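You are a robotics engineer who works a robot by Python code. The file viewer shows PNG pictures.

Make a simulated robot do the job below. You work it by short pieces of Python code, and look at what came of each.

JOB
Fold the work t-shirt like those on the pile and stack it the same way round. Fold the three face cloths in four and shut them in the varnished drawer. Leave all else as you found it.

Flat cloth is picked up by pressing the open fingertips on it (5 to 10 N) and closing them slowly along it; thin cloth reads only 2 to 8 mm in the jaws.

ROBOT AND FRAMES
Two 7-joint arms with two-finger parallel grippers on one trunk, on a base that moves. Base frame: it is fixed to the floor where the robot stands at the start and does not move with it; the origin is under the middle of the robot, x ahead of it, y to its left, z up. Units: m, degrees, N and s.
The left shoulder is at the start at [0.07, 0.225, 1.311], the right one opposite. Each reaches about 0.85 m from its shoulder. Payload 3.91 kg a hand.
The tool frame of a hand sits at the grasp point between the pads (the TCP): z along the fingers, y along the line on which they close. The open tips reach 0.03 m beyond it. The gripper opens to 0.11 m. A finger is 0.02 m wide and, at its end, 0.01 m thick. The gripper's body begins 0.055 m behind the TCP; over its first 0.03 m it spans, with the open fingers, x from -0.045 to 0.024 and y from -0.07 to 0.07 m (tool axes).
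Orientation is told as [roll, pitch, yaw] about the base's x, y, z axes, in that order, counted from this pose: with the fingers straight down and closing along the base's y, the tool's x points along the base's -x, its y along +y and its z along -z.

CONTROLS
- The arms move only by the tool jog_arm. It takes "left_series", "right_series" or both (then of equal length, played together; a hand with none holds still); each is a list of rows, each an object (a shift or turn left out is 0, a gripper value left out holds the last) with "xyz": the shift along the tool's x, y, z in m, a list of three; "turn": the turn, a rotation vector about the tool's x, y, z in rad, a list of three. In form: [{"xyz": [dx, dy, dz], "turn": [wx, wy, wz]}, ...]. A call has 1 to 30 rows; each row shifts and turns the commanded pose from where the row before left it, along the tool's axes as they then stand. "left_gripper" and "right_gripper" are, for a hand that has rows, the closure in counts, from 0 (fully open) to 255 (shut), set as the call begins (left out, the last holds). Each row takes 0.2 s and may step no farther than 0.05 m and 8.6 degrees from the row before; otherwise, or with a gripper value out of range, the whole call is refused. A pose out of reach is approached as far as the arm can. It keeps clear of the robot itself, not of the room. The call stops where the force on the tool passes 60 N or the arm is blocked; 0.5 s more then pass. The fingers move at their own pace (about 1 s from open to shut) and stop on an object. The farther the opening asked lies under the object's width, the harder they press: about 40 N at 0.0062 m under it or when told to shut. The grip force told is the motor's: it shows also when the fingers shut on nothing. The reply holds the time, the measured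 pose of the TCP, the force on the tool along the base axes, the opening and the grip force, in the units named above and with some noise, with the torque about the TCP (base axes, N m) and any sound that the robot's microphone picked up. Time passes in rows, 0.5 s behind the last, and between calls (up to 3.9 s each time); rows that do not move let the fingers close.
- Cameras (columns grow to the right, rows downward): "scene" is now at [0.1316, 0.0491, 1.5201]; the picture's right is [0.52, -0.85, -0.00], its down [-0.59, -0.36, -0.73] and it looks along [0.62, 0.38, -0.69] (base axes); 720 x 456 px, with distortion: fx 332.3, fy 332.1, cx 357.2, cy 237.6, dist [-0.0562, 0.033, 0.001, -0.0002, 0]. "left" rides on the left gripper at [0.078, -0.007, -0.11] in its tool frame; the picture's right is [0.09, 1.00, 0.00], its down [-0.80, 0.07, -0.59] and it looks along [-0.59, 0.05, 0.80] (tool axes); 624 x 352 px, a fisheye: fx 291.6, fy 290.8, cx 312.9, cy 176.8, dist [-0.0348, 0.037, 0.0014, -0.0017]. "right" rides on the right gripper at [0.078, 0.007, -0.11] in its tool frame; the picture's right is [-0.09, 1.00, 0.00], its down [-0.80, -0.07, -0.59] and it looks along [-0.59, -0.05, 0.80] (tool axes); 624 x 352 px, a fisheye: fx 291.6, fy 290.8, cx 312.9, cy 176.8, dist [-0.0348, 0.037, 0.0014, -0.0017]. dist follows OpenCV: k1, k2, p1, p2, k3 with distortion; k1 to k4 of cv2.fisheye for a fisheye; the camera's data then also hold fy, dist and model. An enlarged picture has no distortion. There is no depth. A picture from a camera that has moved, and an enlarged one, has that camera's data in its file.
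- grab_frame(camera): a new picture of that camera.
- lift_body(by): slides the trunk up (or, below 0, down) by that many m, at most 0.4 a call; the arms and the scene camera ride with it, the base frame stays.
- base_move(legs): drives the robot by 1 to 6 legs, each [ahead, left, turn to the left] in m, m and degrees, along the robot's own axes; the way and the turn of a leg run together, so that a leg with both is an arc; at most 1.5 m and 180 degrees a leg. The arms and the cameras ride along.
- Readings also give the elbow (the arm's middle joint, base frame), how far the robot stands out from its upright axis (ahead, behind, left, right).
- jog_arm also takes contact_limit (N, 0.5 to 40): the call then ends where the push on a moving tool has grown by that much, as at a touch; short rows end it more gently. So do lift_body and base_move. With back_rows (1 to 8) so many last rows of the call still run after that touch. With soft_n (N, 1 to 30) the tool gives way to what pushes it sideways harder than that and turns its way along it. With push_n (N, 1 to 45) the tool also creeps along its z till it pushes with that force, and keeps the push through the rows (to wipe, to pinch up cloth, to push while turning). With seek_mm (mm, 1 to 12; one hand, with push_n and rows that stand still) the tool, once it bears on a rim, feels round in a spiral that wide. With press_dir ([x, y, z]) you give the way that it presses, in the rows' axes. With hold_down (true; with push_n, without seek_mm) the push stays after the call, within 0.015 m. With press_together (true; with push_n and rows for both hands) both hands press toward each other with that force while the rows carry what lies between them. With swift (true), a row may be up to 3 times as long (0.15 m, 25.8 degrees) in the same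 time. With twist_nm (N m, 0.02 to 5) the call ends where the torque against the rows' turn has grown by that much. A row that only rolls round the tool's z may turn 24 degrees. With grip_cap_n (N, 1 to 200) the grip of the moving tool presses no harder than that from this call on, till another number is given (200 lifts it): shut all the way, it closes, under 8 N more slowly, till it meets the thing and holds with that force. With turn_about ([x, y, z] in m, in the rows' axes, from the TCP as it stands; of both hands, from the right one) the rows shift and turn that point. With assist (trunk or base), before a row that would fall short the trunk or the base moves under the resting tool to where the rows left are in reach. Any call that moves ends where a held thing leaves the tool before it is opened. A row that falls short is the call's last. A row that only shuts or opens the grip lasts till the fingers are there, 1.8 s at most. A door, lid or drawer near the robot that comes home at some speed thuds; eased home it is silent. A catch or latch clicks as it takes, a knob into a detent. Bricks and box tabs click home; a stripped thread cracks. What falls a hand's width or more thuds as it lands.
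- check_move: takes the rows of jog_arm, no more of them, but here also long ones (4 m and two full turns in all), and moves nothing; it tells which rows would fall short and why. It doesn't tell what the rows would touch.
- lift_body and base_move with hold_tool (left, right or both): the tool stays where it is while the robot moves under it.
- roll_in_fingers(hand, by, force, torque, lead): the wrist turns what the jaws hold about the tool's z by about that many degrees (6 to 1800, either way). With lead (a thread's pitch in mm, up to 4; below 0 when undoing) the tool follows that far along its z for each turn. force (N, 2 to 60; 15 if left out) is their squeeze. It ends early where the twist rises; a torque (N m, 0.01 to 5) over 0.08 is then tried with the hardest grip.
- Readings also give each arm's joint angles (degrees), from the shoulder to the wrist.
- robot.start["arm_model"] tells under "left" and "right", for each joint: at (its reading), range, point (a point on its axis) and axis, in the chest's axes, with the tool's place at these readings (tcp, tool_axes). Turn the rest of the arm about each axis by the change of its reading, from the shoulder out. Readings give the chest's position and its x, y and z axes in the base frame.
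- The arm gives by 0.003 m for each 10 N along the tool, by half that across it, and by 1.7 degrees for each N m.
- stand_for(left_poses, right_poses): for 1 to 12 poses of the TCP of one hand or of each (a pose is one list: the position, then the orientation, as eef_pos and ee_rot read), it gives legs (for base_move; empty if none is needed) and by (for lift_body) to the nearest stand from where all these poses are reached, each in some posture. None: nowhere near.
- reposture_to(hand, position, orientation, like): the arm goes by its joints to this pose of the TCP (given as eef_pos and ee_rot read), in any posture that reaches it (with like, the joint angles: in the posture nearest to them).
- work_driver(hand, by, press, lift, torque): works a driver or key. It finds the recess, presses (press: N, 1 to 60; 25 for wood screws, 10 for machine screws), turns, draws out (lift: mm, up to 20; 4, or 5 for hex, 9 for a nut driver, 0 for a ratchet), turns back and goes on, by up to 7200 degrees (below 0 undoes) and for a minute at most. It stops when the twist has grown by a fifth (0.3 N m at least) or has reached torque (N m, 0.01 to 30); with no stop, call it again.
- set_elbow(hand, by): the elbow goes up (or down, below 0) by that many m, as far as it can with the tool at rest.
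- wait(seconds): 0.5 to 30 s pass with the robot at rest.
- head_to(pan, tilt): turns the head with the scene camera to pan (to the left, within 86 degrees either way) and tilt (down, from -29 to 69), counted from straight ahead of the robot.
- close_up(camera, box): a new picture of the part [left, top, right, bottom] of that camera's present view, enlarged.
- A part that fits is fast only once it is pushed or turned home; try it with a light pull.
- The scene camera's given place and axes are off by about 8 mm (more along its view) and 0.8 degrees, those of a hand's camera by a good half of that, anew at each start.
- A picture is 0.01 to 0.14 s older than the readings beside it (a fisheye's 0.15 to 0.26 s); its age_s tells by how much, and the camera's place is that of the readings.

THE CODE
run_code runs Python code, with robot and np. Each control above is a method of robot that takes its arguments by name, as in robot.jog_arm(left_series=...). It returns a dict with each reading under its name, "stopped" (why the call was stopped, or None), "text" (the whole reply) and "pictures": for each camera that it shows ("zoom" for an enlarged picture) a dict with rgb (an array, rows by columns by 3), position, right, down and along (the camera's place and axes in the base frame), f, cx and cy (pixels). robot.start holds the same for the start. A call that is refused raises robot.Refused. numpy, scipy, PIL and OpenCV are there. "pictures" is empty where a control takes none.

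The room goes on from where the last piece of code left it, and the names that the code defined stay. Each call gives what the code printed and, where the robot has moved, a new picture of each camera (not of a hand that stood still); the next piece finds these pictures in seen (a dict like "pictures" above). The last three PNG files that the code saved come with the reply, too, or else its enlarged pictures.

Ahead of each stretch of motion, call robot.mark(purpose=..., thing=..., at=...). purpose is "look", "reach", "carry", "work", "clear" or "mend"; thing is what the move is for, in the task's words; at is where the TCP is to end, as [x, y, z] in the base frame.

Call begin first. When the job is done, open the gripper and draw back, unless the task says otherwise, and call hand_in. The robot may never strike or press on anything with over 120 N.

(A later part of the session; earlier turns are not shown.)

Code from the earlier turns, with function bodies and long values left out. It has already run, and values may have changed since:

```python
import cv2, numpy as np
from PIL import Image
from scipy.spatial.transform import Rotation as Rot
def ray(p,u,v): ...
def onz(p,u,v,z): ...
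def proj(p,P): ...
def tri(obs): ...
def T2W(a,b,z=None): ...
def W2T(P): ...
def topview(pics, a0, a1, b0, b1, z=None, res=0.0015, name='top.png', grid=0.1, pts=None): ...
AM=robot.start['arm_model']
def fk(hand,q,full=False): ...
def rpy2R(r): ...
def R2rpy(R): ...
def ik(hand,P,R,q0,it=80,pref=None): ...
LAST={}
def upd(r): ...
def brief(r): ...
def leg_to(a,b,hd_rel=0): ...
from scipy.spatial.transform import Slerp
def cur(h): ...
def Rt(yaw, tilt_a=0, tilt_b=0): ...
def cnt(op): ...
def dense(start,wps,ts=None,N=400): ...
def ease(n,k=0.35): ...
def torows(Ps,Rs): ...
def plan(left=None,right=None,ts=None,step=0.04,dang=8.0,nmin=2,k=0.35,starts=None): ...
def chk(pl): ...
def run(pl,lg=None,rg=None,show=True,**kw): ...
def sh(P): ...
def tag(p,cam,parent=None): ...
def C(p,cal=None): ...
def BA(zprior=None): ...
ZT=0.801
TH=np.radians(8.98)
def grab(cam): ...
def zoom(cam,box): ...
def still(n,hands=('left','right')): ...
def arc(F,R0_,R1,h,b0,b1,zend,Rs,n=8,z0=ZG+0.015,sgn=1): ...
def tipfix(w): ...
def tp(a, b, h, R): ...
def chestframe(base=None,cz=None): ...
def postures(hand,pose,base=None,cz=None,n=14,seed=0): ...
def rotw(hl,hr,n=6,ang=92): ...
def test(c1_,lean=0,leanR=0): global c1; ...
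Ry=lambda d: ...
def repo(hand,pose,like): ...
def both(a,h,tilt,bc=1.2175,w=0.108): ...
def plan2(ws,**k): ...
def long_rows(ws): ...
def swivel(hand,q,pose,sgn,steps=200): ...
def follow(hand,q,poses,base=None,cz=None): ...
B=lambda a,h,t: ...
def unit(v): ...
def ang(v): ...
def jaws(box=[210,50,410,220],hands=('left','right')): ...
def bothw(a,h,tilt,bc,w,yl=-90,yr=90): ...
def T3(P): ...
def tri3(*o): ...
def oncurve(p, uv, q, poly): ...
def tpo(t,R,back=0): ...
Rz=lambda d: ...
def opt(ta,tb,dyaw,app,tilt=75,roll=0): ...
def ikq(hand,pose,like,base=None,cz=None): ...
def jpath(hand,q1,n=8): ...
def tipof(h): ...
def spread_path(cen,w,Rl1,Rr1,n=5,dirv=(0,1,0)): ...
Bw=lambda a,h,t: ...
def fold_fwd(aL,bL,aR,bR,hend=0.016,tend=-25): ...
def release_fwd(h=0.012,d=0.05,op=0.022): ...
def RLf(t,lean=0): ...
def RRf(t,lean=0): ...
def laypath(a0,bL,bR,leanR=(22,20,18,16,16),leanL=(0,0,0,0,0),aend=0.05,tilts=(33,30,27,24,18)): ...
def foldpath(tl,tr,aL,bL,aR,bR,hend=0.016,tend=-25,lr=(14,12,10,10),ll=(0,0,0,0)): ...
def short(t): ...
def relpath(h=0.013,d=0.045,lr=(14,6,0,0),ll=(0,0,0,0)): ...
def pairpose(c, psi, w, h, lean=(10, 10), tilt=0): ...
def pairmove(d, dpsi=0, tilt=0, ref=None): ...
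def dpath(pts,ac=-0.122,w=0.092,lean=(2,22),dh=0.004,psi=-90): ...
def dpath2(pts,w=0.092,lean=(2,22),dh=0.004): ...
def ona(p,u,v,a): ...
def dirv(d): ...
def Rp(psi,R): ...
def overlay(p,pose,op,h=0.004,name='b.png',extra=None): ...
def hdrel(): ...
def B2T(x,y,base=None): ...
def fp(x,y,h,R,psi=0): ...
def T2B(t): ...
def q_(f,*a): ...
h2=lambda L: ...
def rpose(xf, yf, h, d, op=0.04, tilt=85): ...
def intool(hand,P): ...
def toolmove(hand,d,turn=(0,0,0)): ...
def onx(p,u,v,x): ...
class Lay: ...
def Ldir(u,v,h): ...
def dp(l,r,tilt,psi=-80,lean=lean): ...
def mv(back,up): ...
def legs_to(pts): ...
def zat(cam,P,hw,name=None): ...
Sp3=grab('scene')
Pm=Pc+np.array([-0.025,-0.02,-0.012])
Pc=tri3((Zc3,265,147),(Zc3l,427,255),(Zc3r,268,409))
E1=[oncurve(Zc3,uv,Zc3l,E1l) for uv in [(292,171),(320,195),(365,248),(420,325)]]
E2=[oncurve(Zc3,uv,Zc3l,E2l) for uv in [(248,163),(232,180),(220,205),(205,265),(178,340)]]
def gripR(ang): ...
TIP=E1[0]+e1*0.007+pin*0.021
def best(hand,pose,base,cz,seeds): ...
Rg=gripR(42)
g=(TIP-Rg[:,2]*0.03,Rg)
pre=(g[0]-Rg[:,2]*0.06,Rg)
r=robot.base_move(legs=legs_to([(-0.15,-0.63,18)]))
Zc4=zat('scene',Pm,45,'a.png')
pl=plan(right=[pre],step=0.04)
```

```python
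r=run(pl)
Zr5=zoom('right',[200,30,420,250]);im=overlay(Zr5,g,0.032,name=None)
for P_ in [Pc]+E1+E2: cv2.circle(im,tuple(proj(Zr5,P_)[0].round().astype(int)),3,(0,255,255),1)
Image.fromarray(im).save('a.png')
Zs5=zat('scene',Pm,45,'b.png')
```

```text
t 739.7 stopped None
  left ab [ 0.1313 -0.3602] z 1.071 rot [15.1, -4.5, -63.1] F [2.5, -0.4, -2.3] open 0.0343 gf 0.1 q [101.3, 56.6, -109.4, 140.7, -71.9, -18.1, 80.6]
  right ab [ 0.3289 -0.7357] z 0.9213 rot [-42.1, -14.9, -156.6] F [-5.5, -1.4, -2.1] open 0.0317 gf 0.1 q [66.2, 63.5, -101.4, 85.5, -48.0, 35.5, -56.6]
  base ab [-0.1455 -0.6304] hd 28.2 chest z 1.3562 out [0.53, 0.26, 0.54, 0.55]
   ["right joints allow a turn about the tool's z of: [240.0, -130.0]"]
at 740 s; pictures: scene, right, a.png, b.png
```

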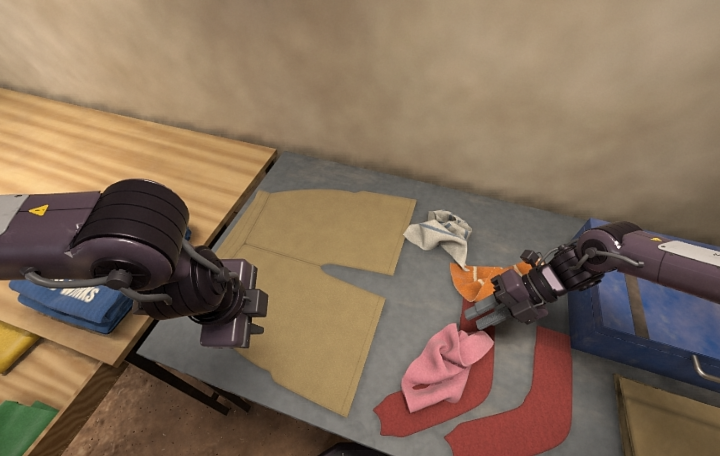

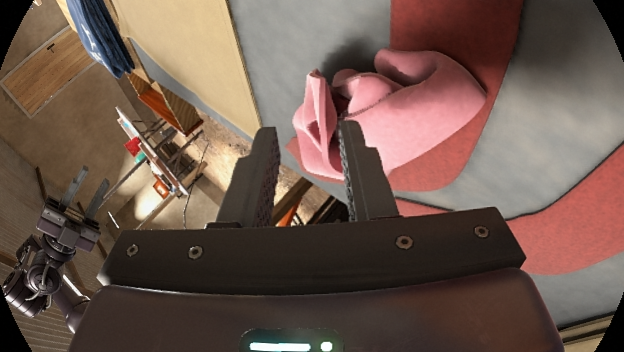

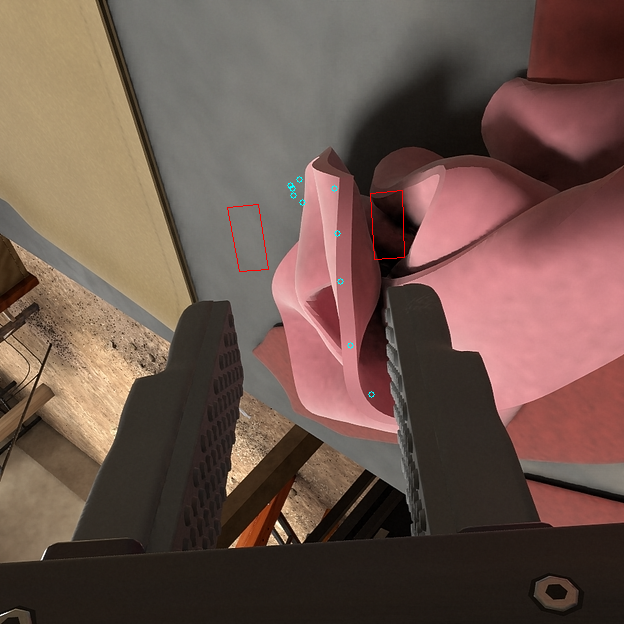

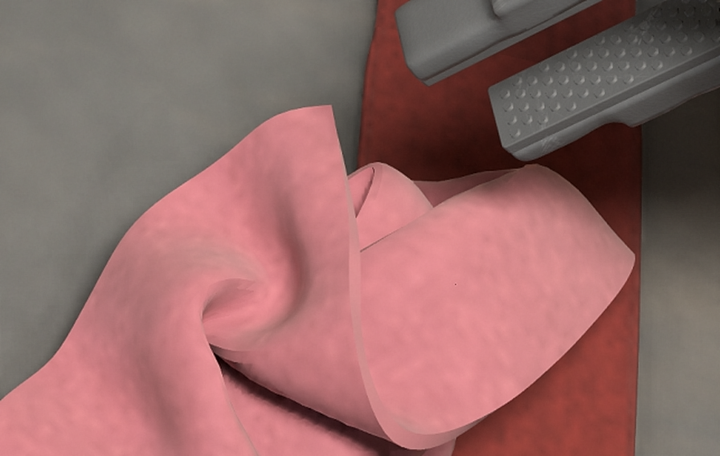

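```python
Pc2=tri3((Zr5,347,177),(Zs5,332,105));print(intool('right',Pc2))
E1r=[(347,177),(345,230),(346,290),(350,350),(356,400)]
for uv in[(338,138),(345,172),(351,215),(355,280)]:
    P_=oncurve(Zs5,uv,Zr5,E1r);print('E1',intool('right',P_))
E2r=[(347,177),(325,172),(312,168),(320,155),(330,148)]
for uv in[(305,107),(280,114),(255,130),(225,155),(190,180)]:
    P_=oncurve(Zs5,uv,Zr5,E2r);print('E2',intool('right',P_))
print('goal',intool('right',TIP))
```

```text
[ 0.3237 -0.6948  0.0578] err [0.0002 0.0002]
[0.0211 0.0092 0.0413]
   [ 0.3127 -0.697   0.0619] err 0.0001
E1 [0.0092 0.0081 0.0408]
   [ 0.3019 -0.6996  0.0655] err 0.0001
E1 [-0.0024  0.0075  0.0405]
   [ 0.2888 -0.7023  0.069 ] err 0.0001
E1 [-0.0163  0.007   0.041 ]
   [ 0.2701 -0.7053  0.0721] err 0.0001
E1 [-0.0353  0.007   0.0435]
   [ 0.3213 -0.6877  0.0569] err 0.0
E2 [0.0208 0.0043 0.0471]
   [ 0.3182 -0.6817  0.0544] err 0.0
E2 [0.0199 0.0014 0.0535]
   [ 0.3134 -0.6765  0.0498] err 0.0
E2 [0.0179 0.0002 0.0616]
   [ 0.3094 -0.6713  0.0368] err 0.0
E2 [0.0188 0.0047 0.0755]
   [ 0.3014 -0.6639  0.0311] err 0.0
E2 [0.0145 0.0026 0.0869]
goal [-0.     -0.0001  0.06  ]
at 740 s; pictures: none, as the robot has not moved
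```

```python
g=toolmove('right',(0.003,0.003,0.061))
robot.mark(purpose='reach',thing='pink face cloth corner',at=g[0].round(3).tolist())
r=run(plan(right=[g],step=0.014),show=False)
r=run(still(4,('right',)),rg=255,grip_cap_n=25)
Zr6=zoom('right',[200,30,420,250]);Image.fromarray(Zr6['rgb']).save('a.png')
Zs6=zat('scene',Pm,45,'b.png')
```

```text
t 744.3 stopped None
  left ab [ 0.131  -0.3602] z 1.071 rot [15.1, -4.5, -63.1] F [2.7, -0.9, -1.9] open 0.0343 gf 0.1 q [101.3, 56.6, -109.4, 140.6, -71.9, -18.1, 80.5]
  right ab [ 0.3104 -0.7003] z 0.8751 rot [-41.8, -14.9, -156.4] F [-3.4, -1.4, -3.4] open 0.0033 gf 24.6 q [60.1, 56.9, -101.0, 82.4, -41.9, 31.7, -54.5]
  base ab [-0.1455 -0.6304] hd 28.2 chest z 1.3562 out [0.52, 0.26, 0.54, 0.53]
   ["right joints allow a turn about the tool's z of: [250.0, -140.0]"]
at 745 s; pictures: scene, right, a.png, b.png
```

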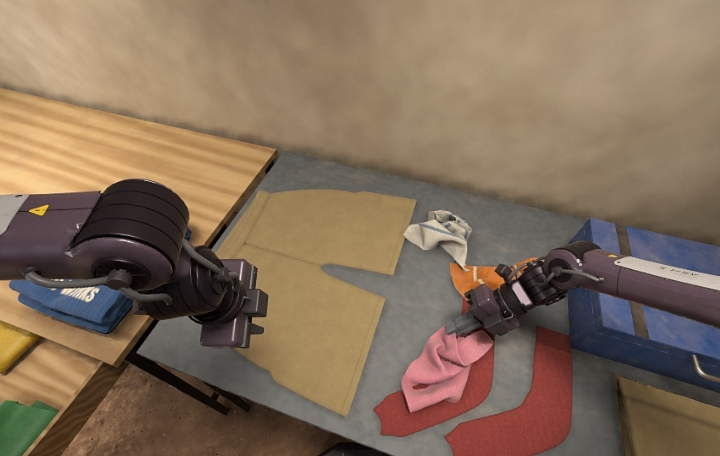

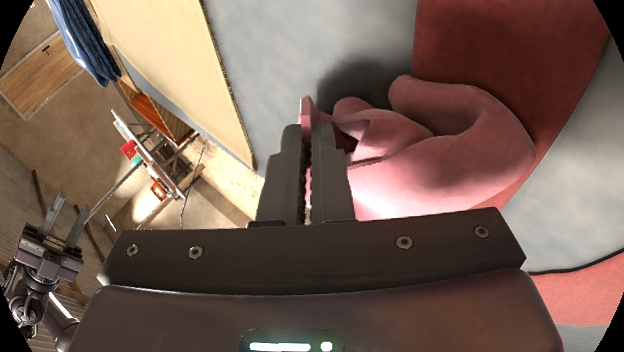

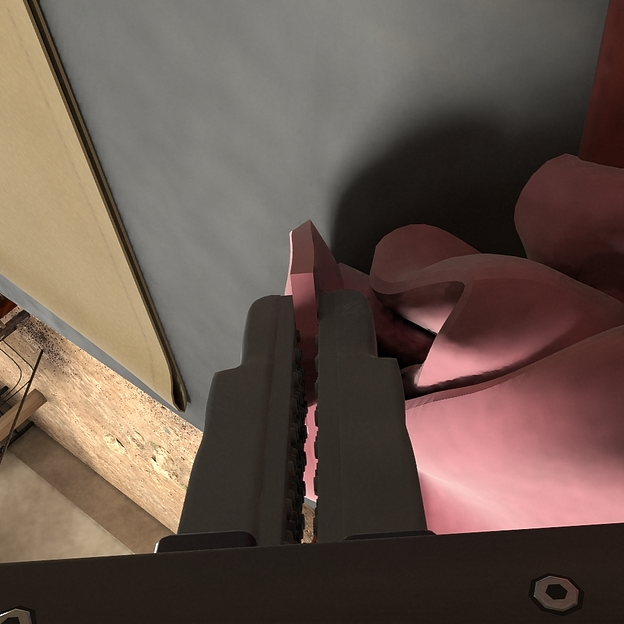

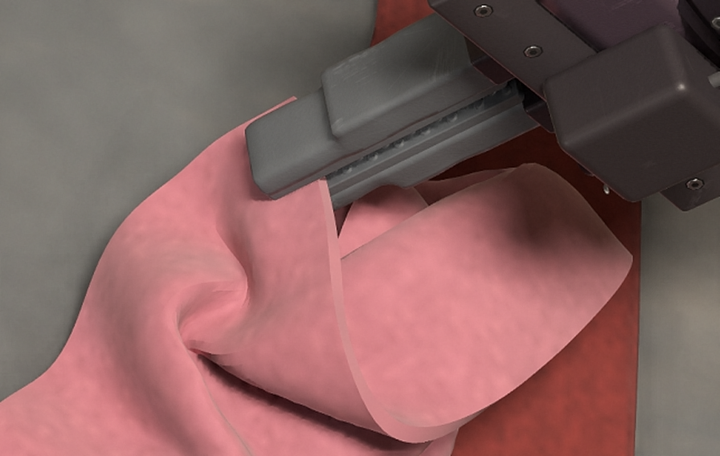

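```python
Rn=cur('right')[1];Rh=Rp(85,RRf(50,0))
sl=Slerp([0,1],Rot.from_matrix([Rn,Rh]))
ws=[tp(0.28,-0.688,0.13,sl(0.15).as_matrix()),tp(0.255,-0.69,0.25,sl(0.55).as_matrix()),tp(0.245,-0.69,0.385,Rh)]
pl=plan(right=ws,step=0.025);chk(pl)
print(follow('right',LAST['right_joint angles'],ws))
```

```text
19 rows: every row is in reach
(array([ 81.4637, 109.9125, -76.8003, 143.    , -42.8699,  26.7404,
       -15.9706]), np.float64(0.016496671724923605), np.float64(2.0129159628026505))
at 745 s; pictures: scene
```

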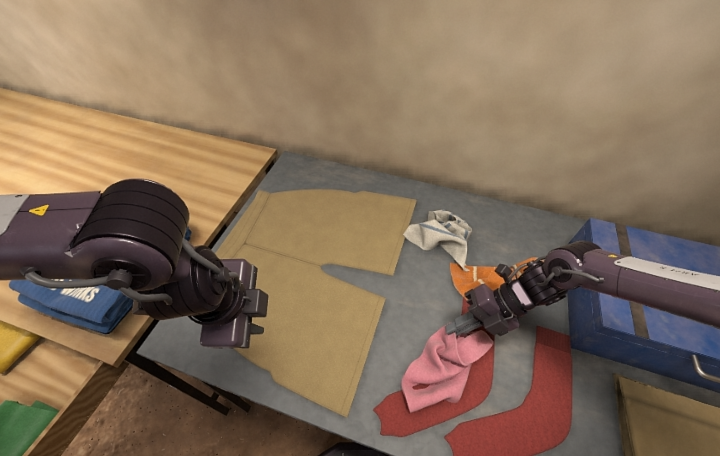

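```python
Rh=Rp(100,RRf(48,8));sl=Slerp([0,1],Rot.from_matrix([Rn,Rh]))
ws=[tp(0.28,-0.688,0.13,sl(0.2).as_matrix()),tp(0.262,-0.69,0.25,sl(0.6).as_matrix()),tp(0.27,-0.695,0.37,Rh)]
pl=plan(right=ws,step=0.025);chk(pl)
print(follow('right',LAST['right_joint angles'],ws))
robot.mark(purpose='carry',thing='pink face cloth',at=(ws[-1][0]+[0,0,0.085]).round(3).tolist())
r=run(pl,show=False)
brief(robot.lift_body(by=0.085))
Sp7=grab('scene');Image.fromarray(Sp7['rgb']).save('a.png')
```

```text
18 rows: every row is in reach
(array([ 85.6405,  89.1578, -80.4262, 123.46  , -61.7746,  41.3577,
       -36.8415]), np.float64(2.4196749845665633e-16), np.float64(2.3728864716972288e-14))
t 750.4 stopped None
  left ab [ 0.1319 -0.3603] z 1.1553 rot [15.1, -4.5, -63.1] F [2.9, -0.4, -1.8] open 0.0343 gf 0.1 q [101.3, 56.5, -109.4, 140.4, -71.8, -18.0, 80.4]
  right ab [ 0.2768 -0.7183] z 1.2749 rot [-48.3, -5.4, -155.4] F [-3.1, -2.0, -1.7] open 0.0033 gf 24.9 q [79.9, 90.6, -74.6, 124.4, -61.6, 41.7, -36.9]
  base ab [-0.1455 -0.6304] hd 28.2 chest z 1.4404 out [0.48, 0.26, 0.53, 0.59]
at 751 s; pictures: scene, right, left, a.png
```

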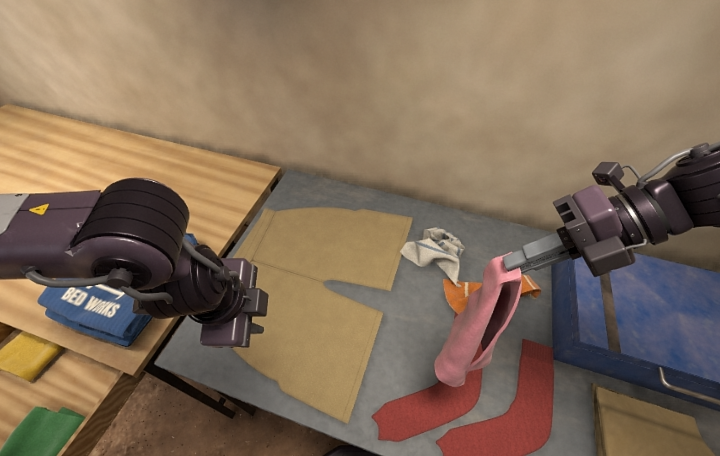

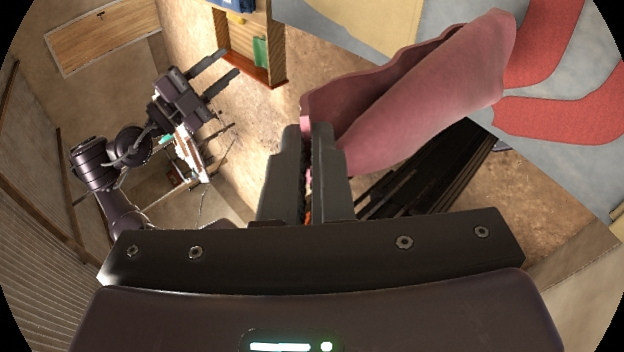

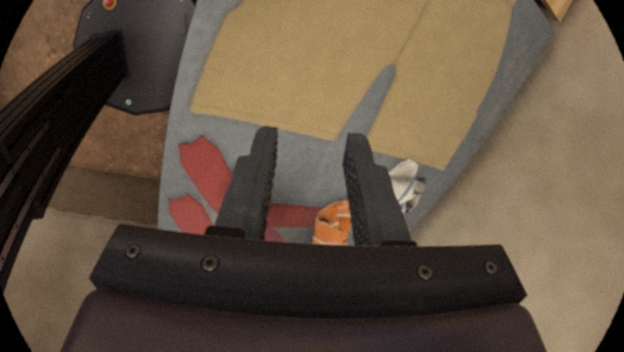

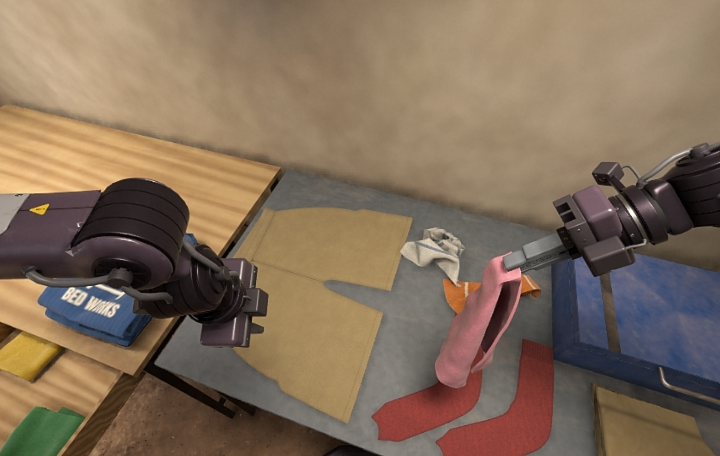

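```python
t0=topview([Sp3],0.0,0.7,-1.0,-0.45,res=0.0012,name=None);t1=topview([Sp7],0.0,0.7,-1.0,-0.45,res=0.0012,name=None)
Image.fromarray(np.hstack([t0,t1])).save('a.png')
Zh=zoom('scene',[380,240,620,400]);Image.fromarray(Zh['rgb']).save('b.png')
Zhr=zoom('right',[285,0,530,200]);Image.fromarray(Zhr['rgb']).save('c.png')
```

```text
at 754 s; pictures: a.png, b.png, c.png
```

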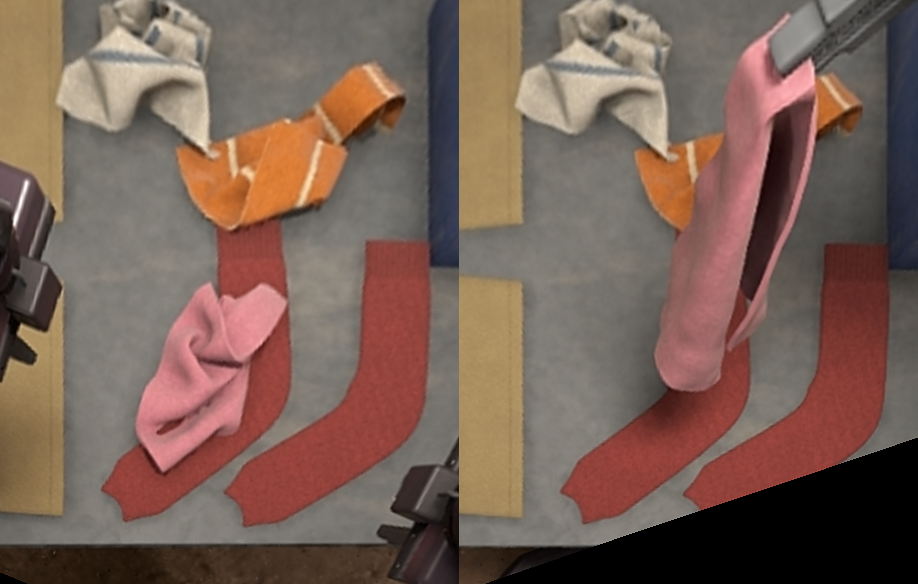

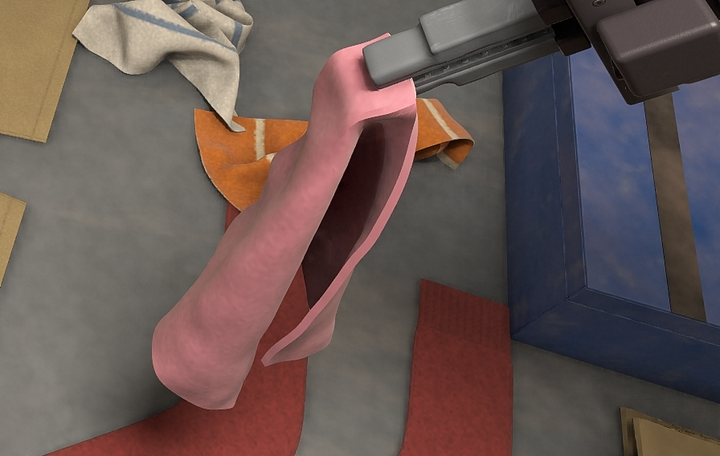

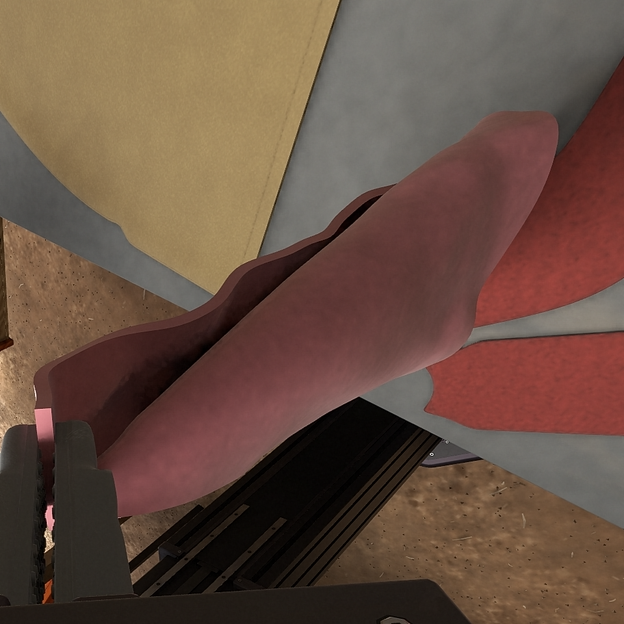

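```python
PB=tri3((Zh,263,362),(Zhr,470,342));print(tipof('right'),intool('right',PB))
legs=legs_to([(-0.62,-0.08,25),(-0.62,0.66,0),(-0.222,0.781,-25)]);print(np.round(legs,3))
robot.mark(purpose='carry',thing='pink face cloth',at=T2W(0.03,0.44,ZT+0.47).round(3).tolist())
r=robot.base_move(legs=legs);brief(r)
F=(*W2T(np.array(LAST['robot x, y, heading'][:2])),hdrel());print(F)
```

```text
[ 0.2193 -0.7399  0.1691] err [0.0144 0.0144]
[ 0.2689 -0.6972  0.454 ] [-0.0323  0.2344  0.1717]
[[ -0.233   0.689   5.78 ]
 [  0.161   0.728 -25.   ]
 [  0.365   0.206 -25.   ]]
t 765.4 stopped None
  left ab [0.1588 0.7788] z 1.1554 rot [15.1, -4.5, -108.0] F [-0.1, -0.6, -1.5] open 0.0343 gf 0.1 q [101.4, 56.5, -109.4, 140.4, -71.9, -17.9, 80.4]
  right ab [0.0094 0.4225] z 1.2754 rot [-48.4, -5.0, 160.0] F [-3.7, 1.5, -2.9] open 0.003 gf 25.0 q [79.9, 90.8, -74.6, 124.5, -61.4, 41.7, -37.2]
  base ab [-0.2291  0.7813] hd -16.4 chest z 1.4404 out [0.48, 0.26, 0.53, 0.59]
(np.float64(-0.2290541847214931), np.float64(0.781338612414182), np.float64(-25.38))
at 766 s; pictures: scene, right, left
```

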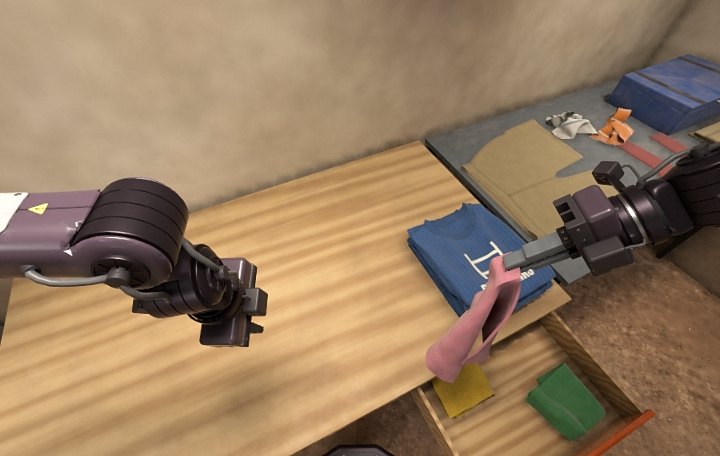

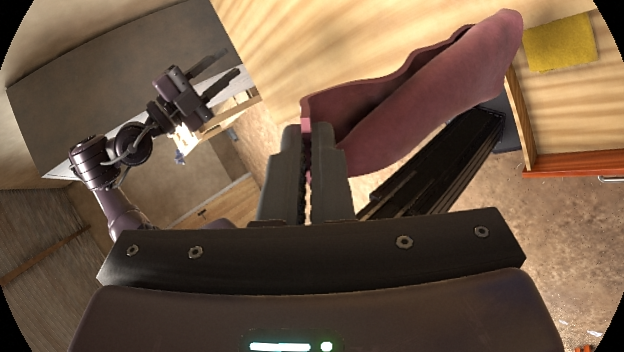

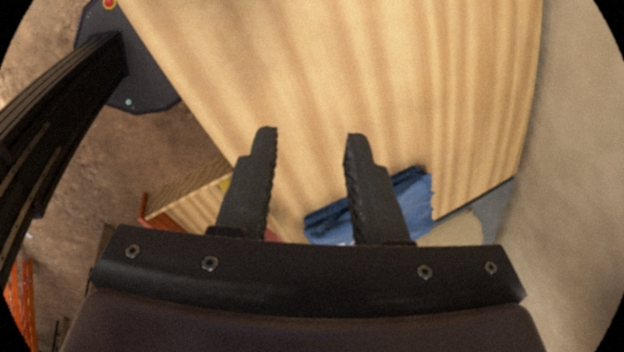

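```python
Zh2=zoom('scene',[400,245,580,390]);Image.fromarray(Zh2['rgb']).save('a.png')
Zhr2=zoom('right',[285,0,530,200]);Image.fromarray(Zhr2['rgb']).save('b.png')
A=tipof('right');print(T2B(A))
```

```text
[ 0.3689 -0.1995  0.4546]
at 770 s; pictures: a.png, b.png
```

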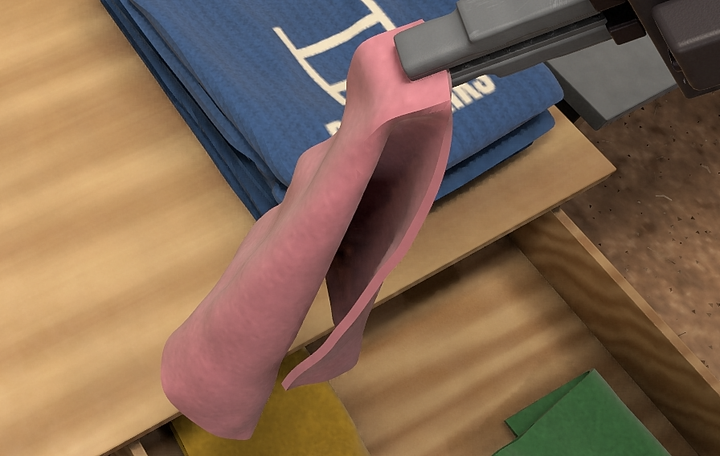

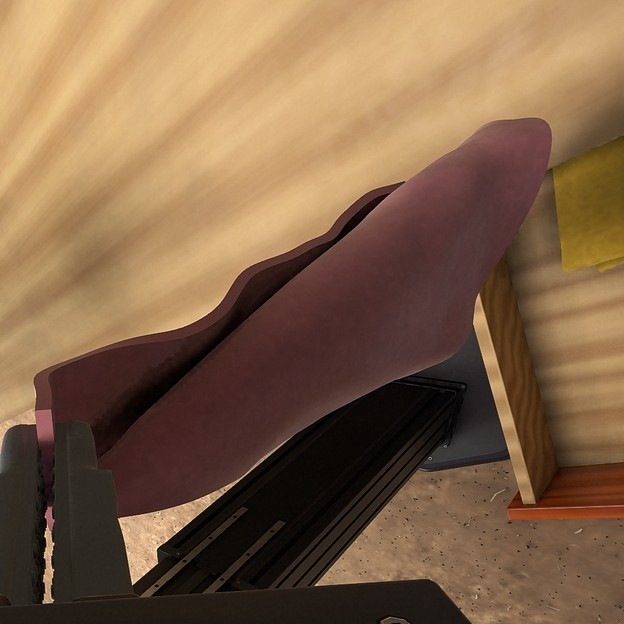

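```python
for uv,hs in[((284,386),(0.19,0.21)),((320,355),(0.22,0.24)),((385,270),(0.3,0.32)),((352,368),(0.16,0.18)),((248,438),(0.1,0.13,0.16)),((170,390),(0.08,0.1))]:
    print(uv,[T2B(T3(onz(Zh2,*uv,ZT+h_))).round(3) for h_ in hs])
tri3((Zh2,352,368),(Zhr2,462,348))
print(T2B(T3(np.array(Zh2['position']))))
```

```text
(284, 386) [array([ 0.309, -0.204,  0.19 ]), array([ 0.303, -0.197,  0.21 ])]
(320, 355) [array([ 0.318, -0.219,  0.22 ]), array([ 0.312, -0.212,  0.24 ])]
(385, 270) [array([ 0.338, -0.235,  0.3  ]), array([ 0.33 , -0.227,  0.32 ])]
(352, 368) [array([ 0.327, -0.259,  0.16 ]), array([ 0.322, -0.252,  0.18 ])]
(248, 438) [array([ 0.3  , -0.202,  0.1  ]), array([ 0.293, -0.193,  0.13 ]), array([ 0.286, -0.185,  0.16 ])]
(170, 390) [array([ 0.337, -0.158,  0.08 ]), array([ 0.332, -0.154,  0.1  ])]
   [-0.0495  0.4299  0.2092] err [0.0005 0.0005]
[0.1312 0.0036 0.8333]
at 770 s; pictures: none, as the robot has not moved
```

```python
def lpose(x,y,h,d,tilt=85): return fp(x,y,h,Rt(0,tilt_a=tilt),d)
hr_=fp(0.51,-0.06,0.455,RRf(48,8),56)
lp_=lpose(0.395,0.03,0.255,-45)
lv_=(0.5*(cur('left')[0]+lp_[0])+np.r_[Rot.from_euler('z',TH+np.radians(F[2])).apply([-0.01,0.02,0])],Slerp([0,1],Rot.from_matrix([cur('left')[1],lp_[1]]))(0.5).as_matrix())
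pl=plan(left=[lp_],right=[hr_],step=0.03,dang=7);chk(pl)
def path(h,w,n=10):
    f=dense(cur(h),w);s_=np.linspace(0,1,n);return list(zip(f[0](s_),f[1](s_).as_matrix()))
print(follow('left',LAST['left_joint angles'],path('left',[lp_])))
print(follow('right',LAST['right_joint angles'],path('right',[hr_])))
postures('left',lp_,n=8)
```

```text
17 rows: every row is in reach
(array([  42.1618,   49.8554, -121.2505,  108.0389,   57.91  ,    1.561 ,
         44.1948]), np.float64(2.2898349882893854e-16), np.float64(1.866694811690462e-14))
(array([ 79.992 ,  59.8505, -75.3852, 115.3745, -49.9079,   7.4705,
        -2.3451]), np.float64(1.1775693440128312e-16), np.float64(6.31562045729595e-15))
    left [  27.   54. -101.  109.   47.    7.   39.] margin 35 elbow [ 0.15  0.45 -0.17]
    left [-34.   2.   1. 110. -45.   7.  -9.] margin 25 elbow [-0.09  0.23 -0.26]
    left [  3.  53. -71. 111.  30.  11.  30.] margin 33 elbow [ 0.08  0.45 -0.19]
at 771 s; pictures: scene
```

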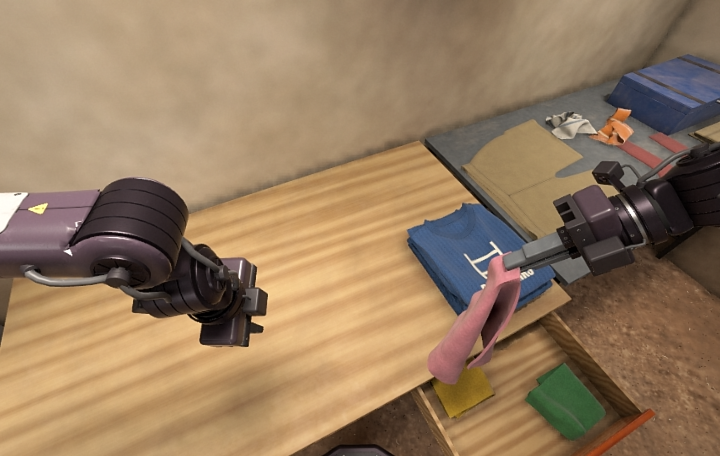

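```python
robot.mark(purpose='reach',thing='pink face cloth second corner',at=lp_[0].round(3).tolist())
r=run(pl)
PBe=T2W(*B2T(0.46,-0.04,F),ZT+0.24)
Zh3=zat('scene',PBe+[0,0,0.03],95,'a.png');Zl3=zat('left',PBe,130,'b.png');Zr3=zat('right',PBe,110,'c.png')
```

```text
t 775.2 stopped None
  left ab [0.1297 0.6681] z 1.0588 rot [1.4, -85.0, -63.0] F [-0.4, -1.0, -6.5] open 0.0343 gf 0.1 q [41.0, 50.3, -120.2, 108.7, 57.4, 2.0, 42.9]
  right ab [0.1881 0.4944] z 1.2764 rot [-48.3, -5.4, 135.6] F [-4.5, 1.7, -0.7] open 0.003 gf 24.9 q [78.5, 60.5, -73.4, 116.3, -50.7, 7.3, -2.5]
  base ab [-0.229   0.7813] hd -16.4 chest z 1.4404 out [0.56, 0.26, 0.52, 0.55]
   ["left joints allow a turn about the tool's z of: [220.0, -130.0]", "right joints allow a turn about the tool's z of: [180.0, -170.0]"]
at 777 s; pictures: scene, right, left, a.png, b.png, c.png
```

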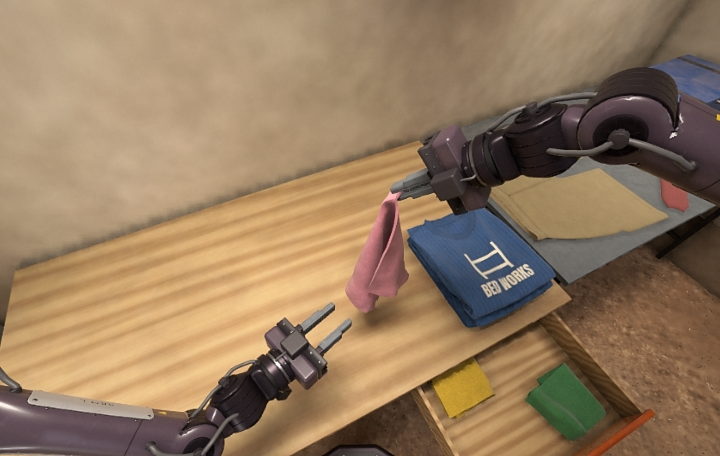

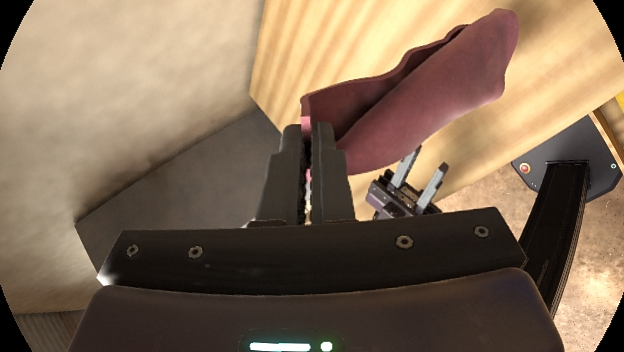

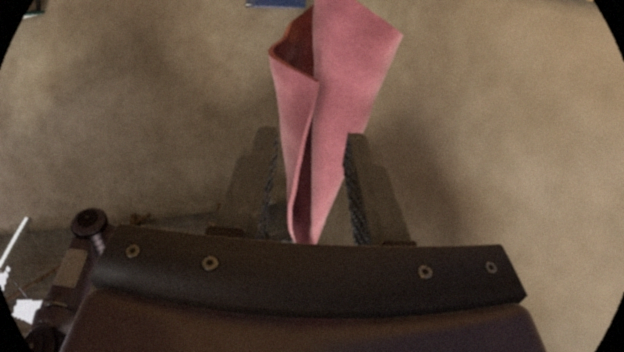

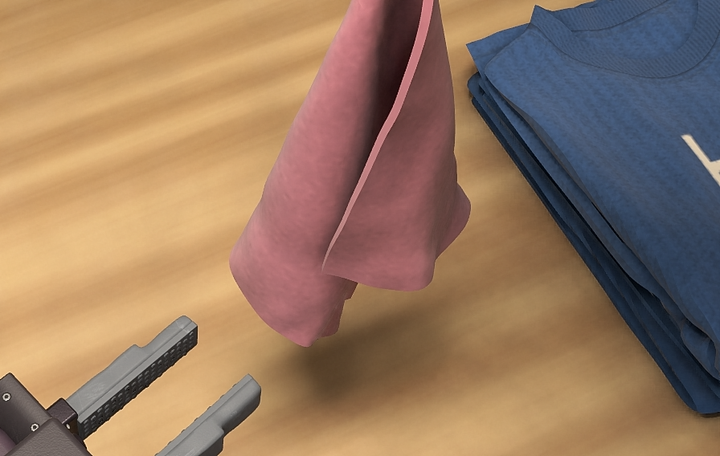

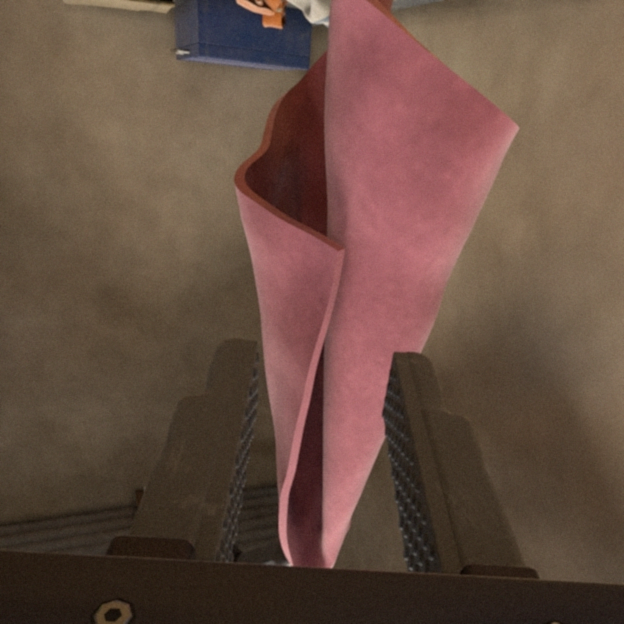

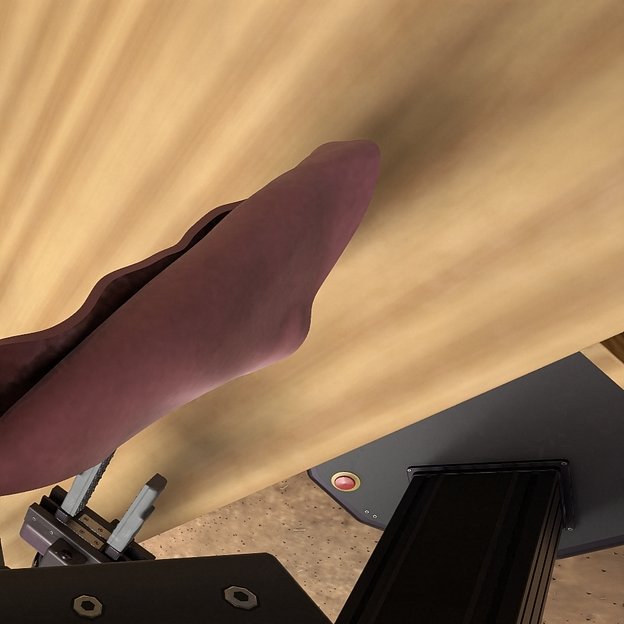

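```python
def tb(*o):
    P,e=tri(list(o));print('  B',T2B(T3(P)).round(4),'tool',intool('left',P),'err',np.round(e,4));return P
PB=tb((Zl3,343,250),(Zh3,323,268))
tb((Zl3,238,183),(Zh3,428,286))
tb((Zl3,518,127),(Zh3,230,262))
tb((Zl3,345,0),(Zh3,306,346))
edge=[(323,268),(335,238),(357,190),(377,145),(397,108),(412,65),(427,10)]
for uv in[(335,290),(322,335),(308,385),(297,440),(285,495)]:
    P_=oncurve(Zl3,uv,Zh3,edge);print(uv,T2B(T3(P_)).round(4),intool('left',P_))
bot=[(323,268),(350,278),(385,288),(420,290)]
for uv in[(315,236),(285,220),(260,204)]:
    P_=oncurve(Zl3,uv,Zh3,bot);print('bottom',uv,T2B(T3(P_)).round(4),intool('left',P_))
Zl3b=zoom('left',[250,0,420,150]);Image.fromarray(Zl3b['rgb']).save('a.png')
Zh3b=zoom('scene',[335,255,420,320]);Image.fromarray(Zh3b['rgb']).save('b.png')
```

```text
B [ 0.4533 -0.0202  0.241 ] tool [0.0073 0.0067 0.0788] err [0.0008 0.0008]
  B [ 0.449  -0.0783  0.2264] tool [ 0.0185 -0.0373  0.118 ] err [0.0002 0.0002]
  B [0.4806 0.029  0.1953] tool [0.0544 0.0607 0.0671] err [0.0024 0.0024]
  B [ 0.44   -0.014   0.1681] tool [0.0812 0.0016 0.0713] err [0.0022 0.0022]
   [0.1743 0.5608 0.2595] err 0.0
(335, 290) [ 0.459  -0.0264  0.2595] [-0.0117  0.0065  0.0854]
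   [0.1707 0.5597 0.2793] err 0.0001
(322, 335) [ 0.4562 -0.0289  0.2793] [-0.0315  0.0028  0.0835]
   [0.1676 0.5562 0.3049] err 0.0
(308, 385) [ 0.4548 -0.0334  0.3049] [-0.0572 -0.0013  0.0835]
   [0.1678 0.5464 0.3407] err 0.0
(297, 440) [ 0.4592 -0.0421  0.3407] [-0.0937 -0.0043  0.0897]
   [0.1675 0.534  0.385 ] err 0.0
(285, 495) [ 0.4643 -0.0535  0.385 ] [-0.1389 -0.0086  0.0974]
   [0.164  0.5604 0.2382] err 0.0001
bottom (315, 236) [ 0.4498 -0.0312  0.2382] [ 0.0097 -0.0035  0.0842]
   [0.155  0.5488 0.2348] err 0.0
bottom (285, 220) [ 0.4466 -0.0455  0.2348] [ 0.0124 -0.0158  0.0924]
   [0.1477 0.5365 0.2312] err 0.0001
bottom (260, 204) [ 0.4454 -0.0597  0.2312] [ 0.0151 -0.0267  0.1019]
at 779 s; pictures: a.png, b.png
```

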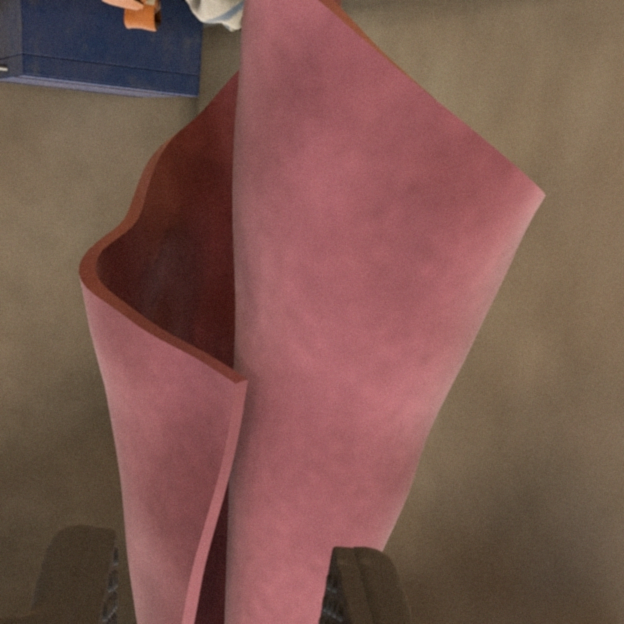

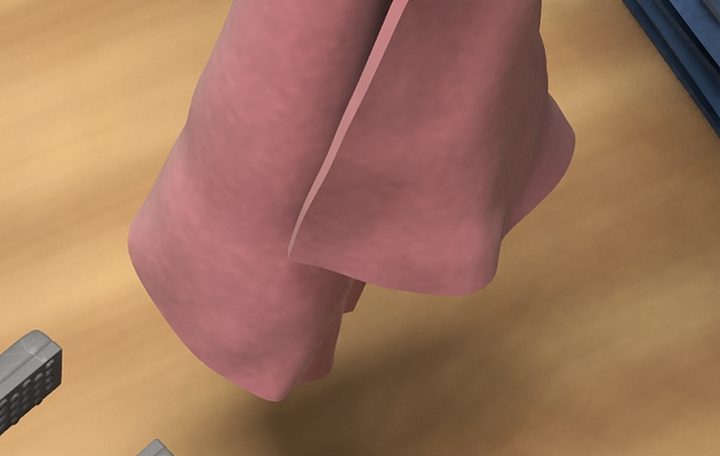

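```python
def lfar(xf,yf,h,d,op=0.024,tilt=85):
    # left hand level, far (left) fingertip's inner face at (xf,yf)
    c=np.array([xf,yf])-op/2*dirv(d+90);return fp(*c,h,Rt(0,tilt_a=tilt),d)
Ee=np.array([0.4595,-0.043])
pe=lfar(*(Ee-0.022*dirv(-70)+0.003*dirv(20)),0.345,-70)
pl=plan(left=[pe],step=0.025);chk(pl)
r=run(pl,lg=cnt(0.024))
Zl4=zoom('left',[200,20,430,250]);Image.fromarray(Zl4['rgb']).save('a.png')
Zh4=zat('scene',T2W(*B2T(0.46,-0.03,F),ZT+0.31),65,'b.png')
```

```text
7 rows: every row is in reach
t 781.2 stopped None
  left ab [0.1648 0.5981] z 1.149 rot [-2.3, -84.9, -83.8] F [-2.6, -1.4, -6.0] open 0.0241 gf 0.0 q [66.2, 53.5, -117.0, 111.2, 26.7, 14.0, 58.8]
  right ab [0.1882 0.4941] z 1.2763 rot [-48.3, -5.4, 135.6] F [-4.6, 1.6, -1.0] open 0.003 gf 24.9 q [78.5, 60.6, -73.4, 116.5, -50.6, 7.3, -2.4]
  base ab [-0.229   0.7813] hd -16.4 chest z 1.4408 out [0.56, 0.26, 0.53, 0.55]
   ["left joints allow a turn about the tool's z of: [240.0, -120.0]"]
at 781 s; pictures: scene, left, a.png, b.png
```

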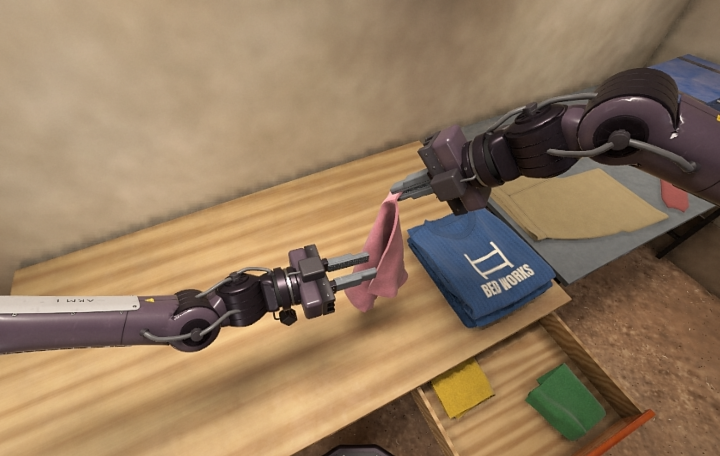

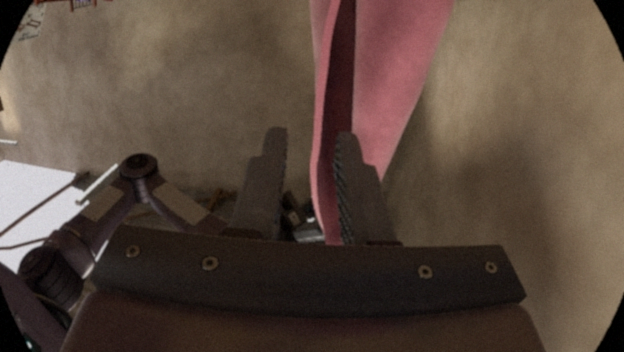

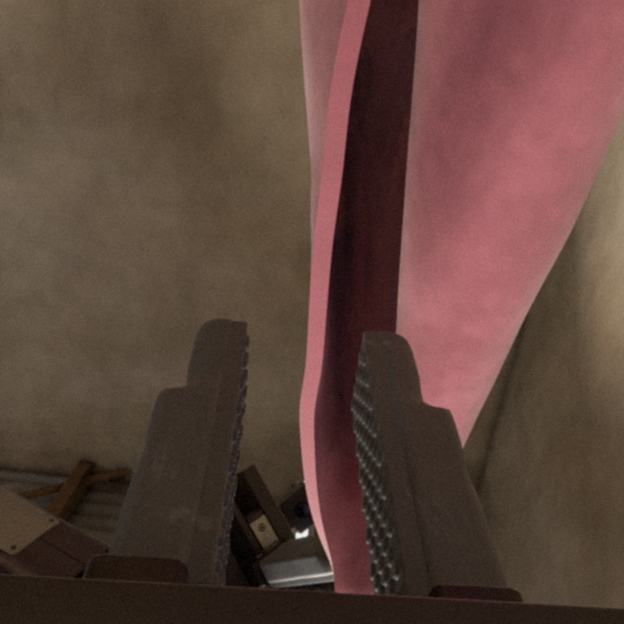

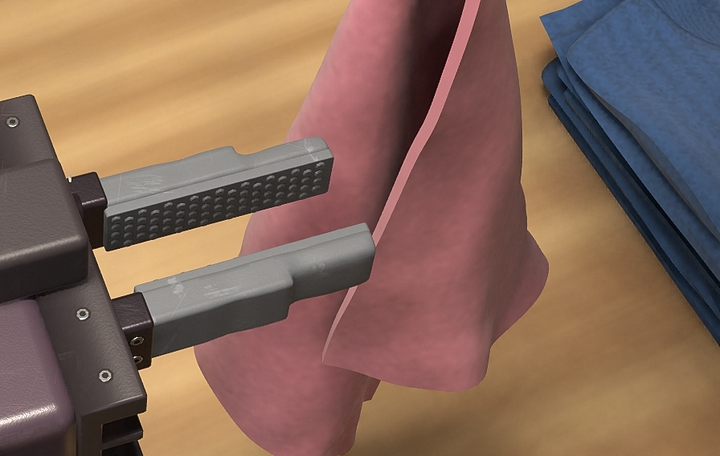

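```python
edge=[(324,362),(333,325),(352,283),(380,228),(405,170),(420,140),(440,95),(458,40),(470,0)]
for uv in[(358,0),(338,120),(326,230),(318,320),(310,400)]:
    P_=oncurve(Zl4,uv,Zh4,edge);t_=intool('left',P_);print(uv,T2B(T3(P_)).round(4),t_)
    # groove's other side at the same range
    o,d=ray(Zl4,{0:418,120:411,230:404,320:398,400:396}[uv[1]],uv[1]);print('     body y',intool('left',o+d*(np.linalg.norm(P_-o)+0.005))[1])
print(T2B(tipof('left')))
```

```text
[0.166  0.5675 0.2767] err 0.0001
(358, 0) [ 0.4486 -0.0238  0.2767] [0.0683 0.0042 0.0066]
     body y 0.0156
   [0.1647 0.5636 0.2969] err 0.0001
(338, 120) [ 0.4491 -0.028   0.2969] [0.0478 0.0031 0.0088]
     body y 0.0184
   [0.1645 0.556  0.3207] err 0.0001
(326, 230) [ 0.4522 -0.0349  0.3207] [0.0234 0.0036 0.0143]
     body y 0.0221
   [0.1649 0.549  0.3454] err 0.0
(318, 320) [ 0.4555 -0.041   0.3454] [-0.0018  0.0045  0.0189]
     body y 0.0256
   [0.165  0.5412 0.3731] err 0.0
(310, 400) [ 0.4589 -0.0481  0.3731] [-0.03    0.0051  0.0243]
     body y 0.0305
[ 0.4447 -0.0248  0.3453]
at 781 s; pictures: none, as the robot has not moved
```

```python
w_a=toolmove('left',(0.0,-0.002,0.04))
w_b=toolmove('left',(0.04,-0.003,0.034),(4,0,0))
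w_c=toolmove('left',(0.084,-0.003,0.026),(10,0,0))
for w in(w_a,w_b,w_c):
    z_=Rot.from_euler('z',-TH-np.radians(F[2])).apply(w[1][:,2]);print(T2B(T3(w[0]+w[1][:,2]*0.03)),np.degrees(np.arctan2(z_[1],z_[0])))
robot.mark(purpose='reach',thing='pink face cloth second corner',at=w_c[0].round(3).tolist())
pl=plan(left=[w_a,w_b,w_c],step=0.014);chk(pl)
```

```text
[ 0.4567 -0.0628  0.3418] -69.70913186491333
[ 0.4523 -0.0543  0.3025] -73.72483788821714
[ 0.448  -0.0432  0.2594] -79.74739163172697
15 rows: every row is in reach
at 781 s; pictures: scene
```

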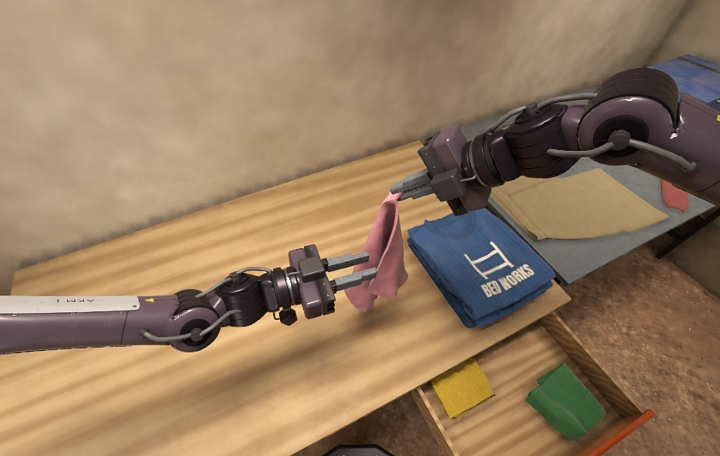

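```python
r=run(pl)
Zl5=zoom('left',[220,40,410,230]);Image.fromarray(Zl5['rgb']).save('a.png')
Zh5=zat('scene',T2W(*B2T(0.45,-0.03,F),ZT+0.255),45,'b.png')
```

```text
t 784.7 stopped None
  left ab [0.1647 0.5792] z 1.0629 rot [-10.7, -85.0, -85.5] F [-2.1, -4.2, -6.7] open 0.0241 gf 0.0 q [59.5, 40.2, -117.8, 89.0, 29.2, 29.8, 61.9]
  right ab [0.1877 0.494 ] z 1.2763 rot [-48.3, -5.4, 135.6] F [-3.3, 1.3, -1.1] open 0.003 gf 24.8 q [78.5, 60.7, -73.3, 116.6, -50.7, 7.3, -2.4]
  base ab [-0.229   0.7813] hd -16.4 chest z 1.4404 out [0.56, 0.26, 0.48, 0.55]
   ["left joints allow a turn about the tool's z of: [250.0, -180.0]"]
at 786 s; pictures: scene, left, a.png, b.png
```

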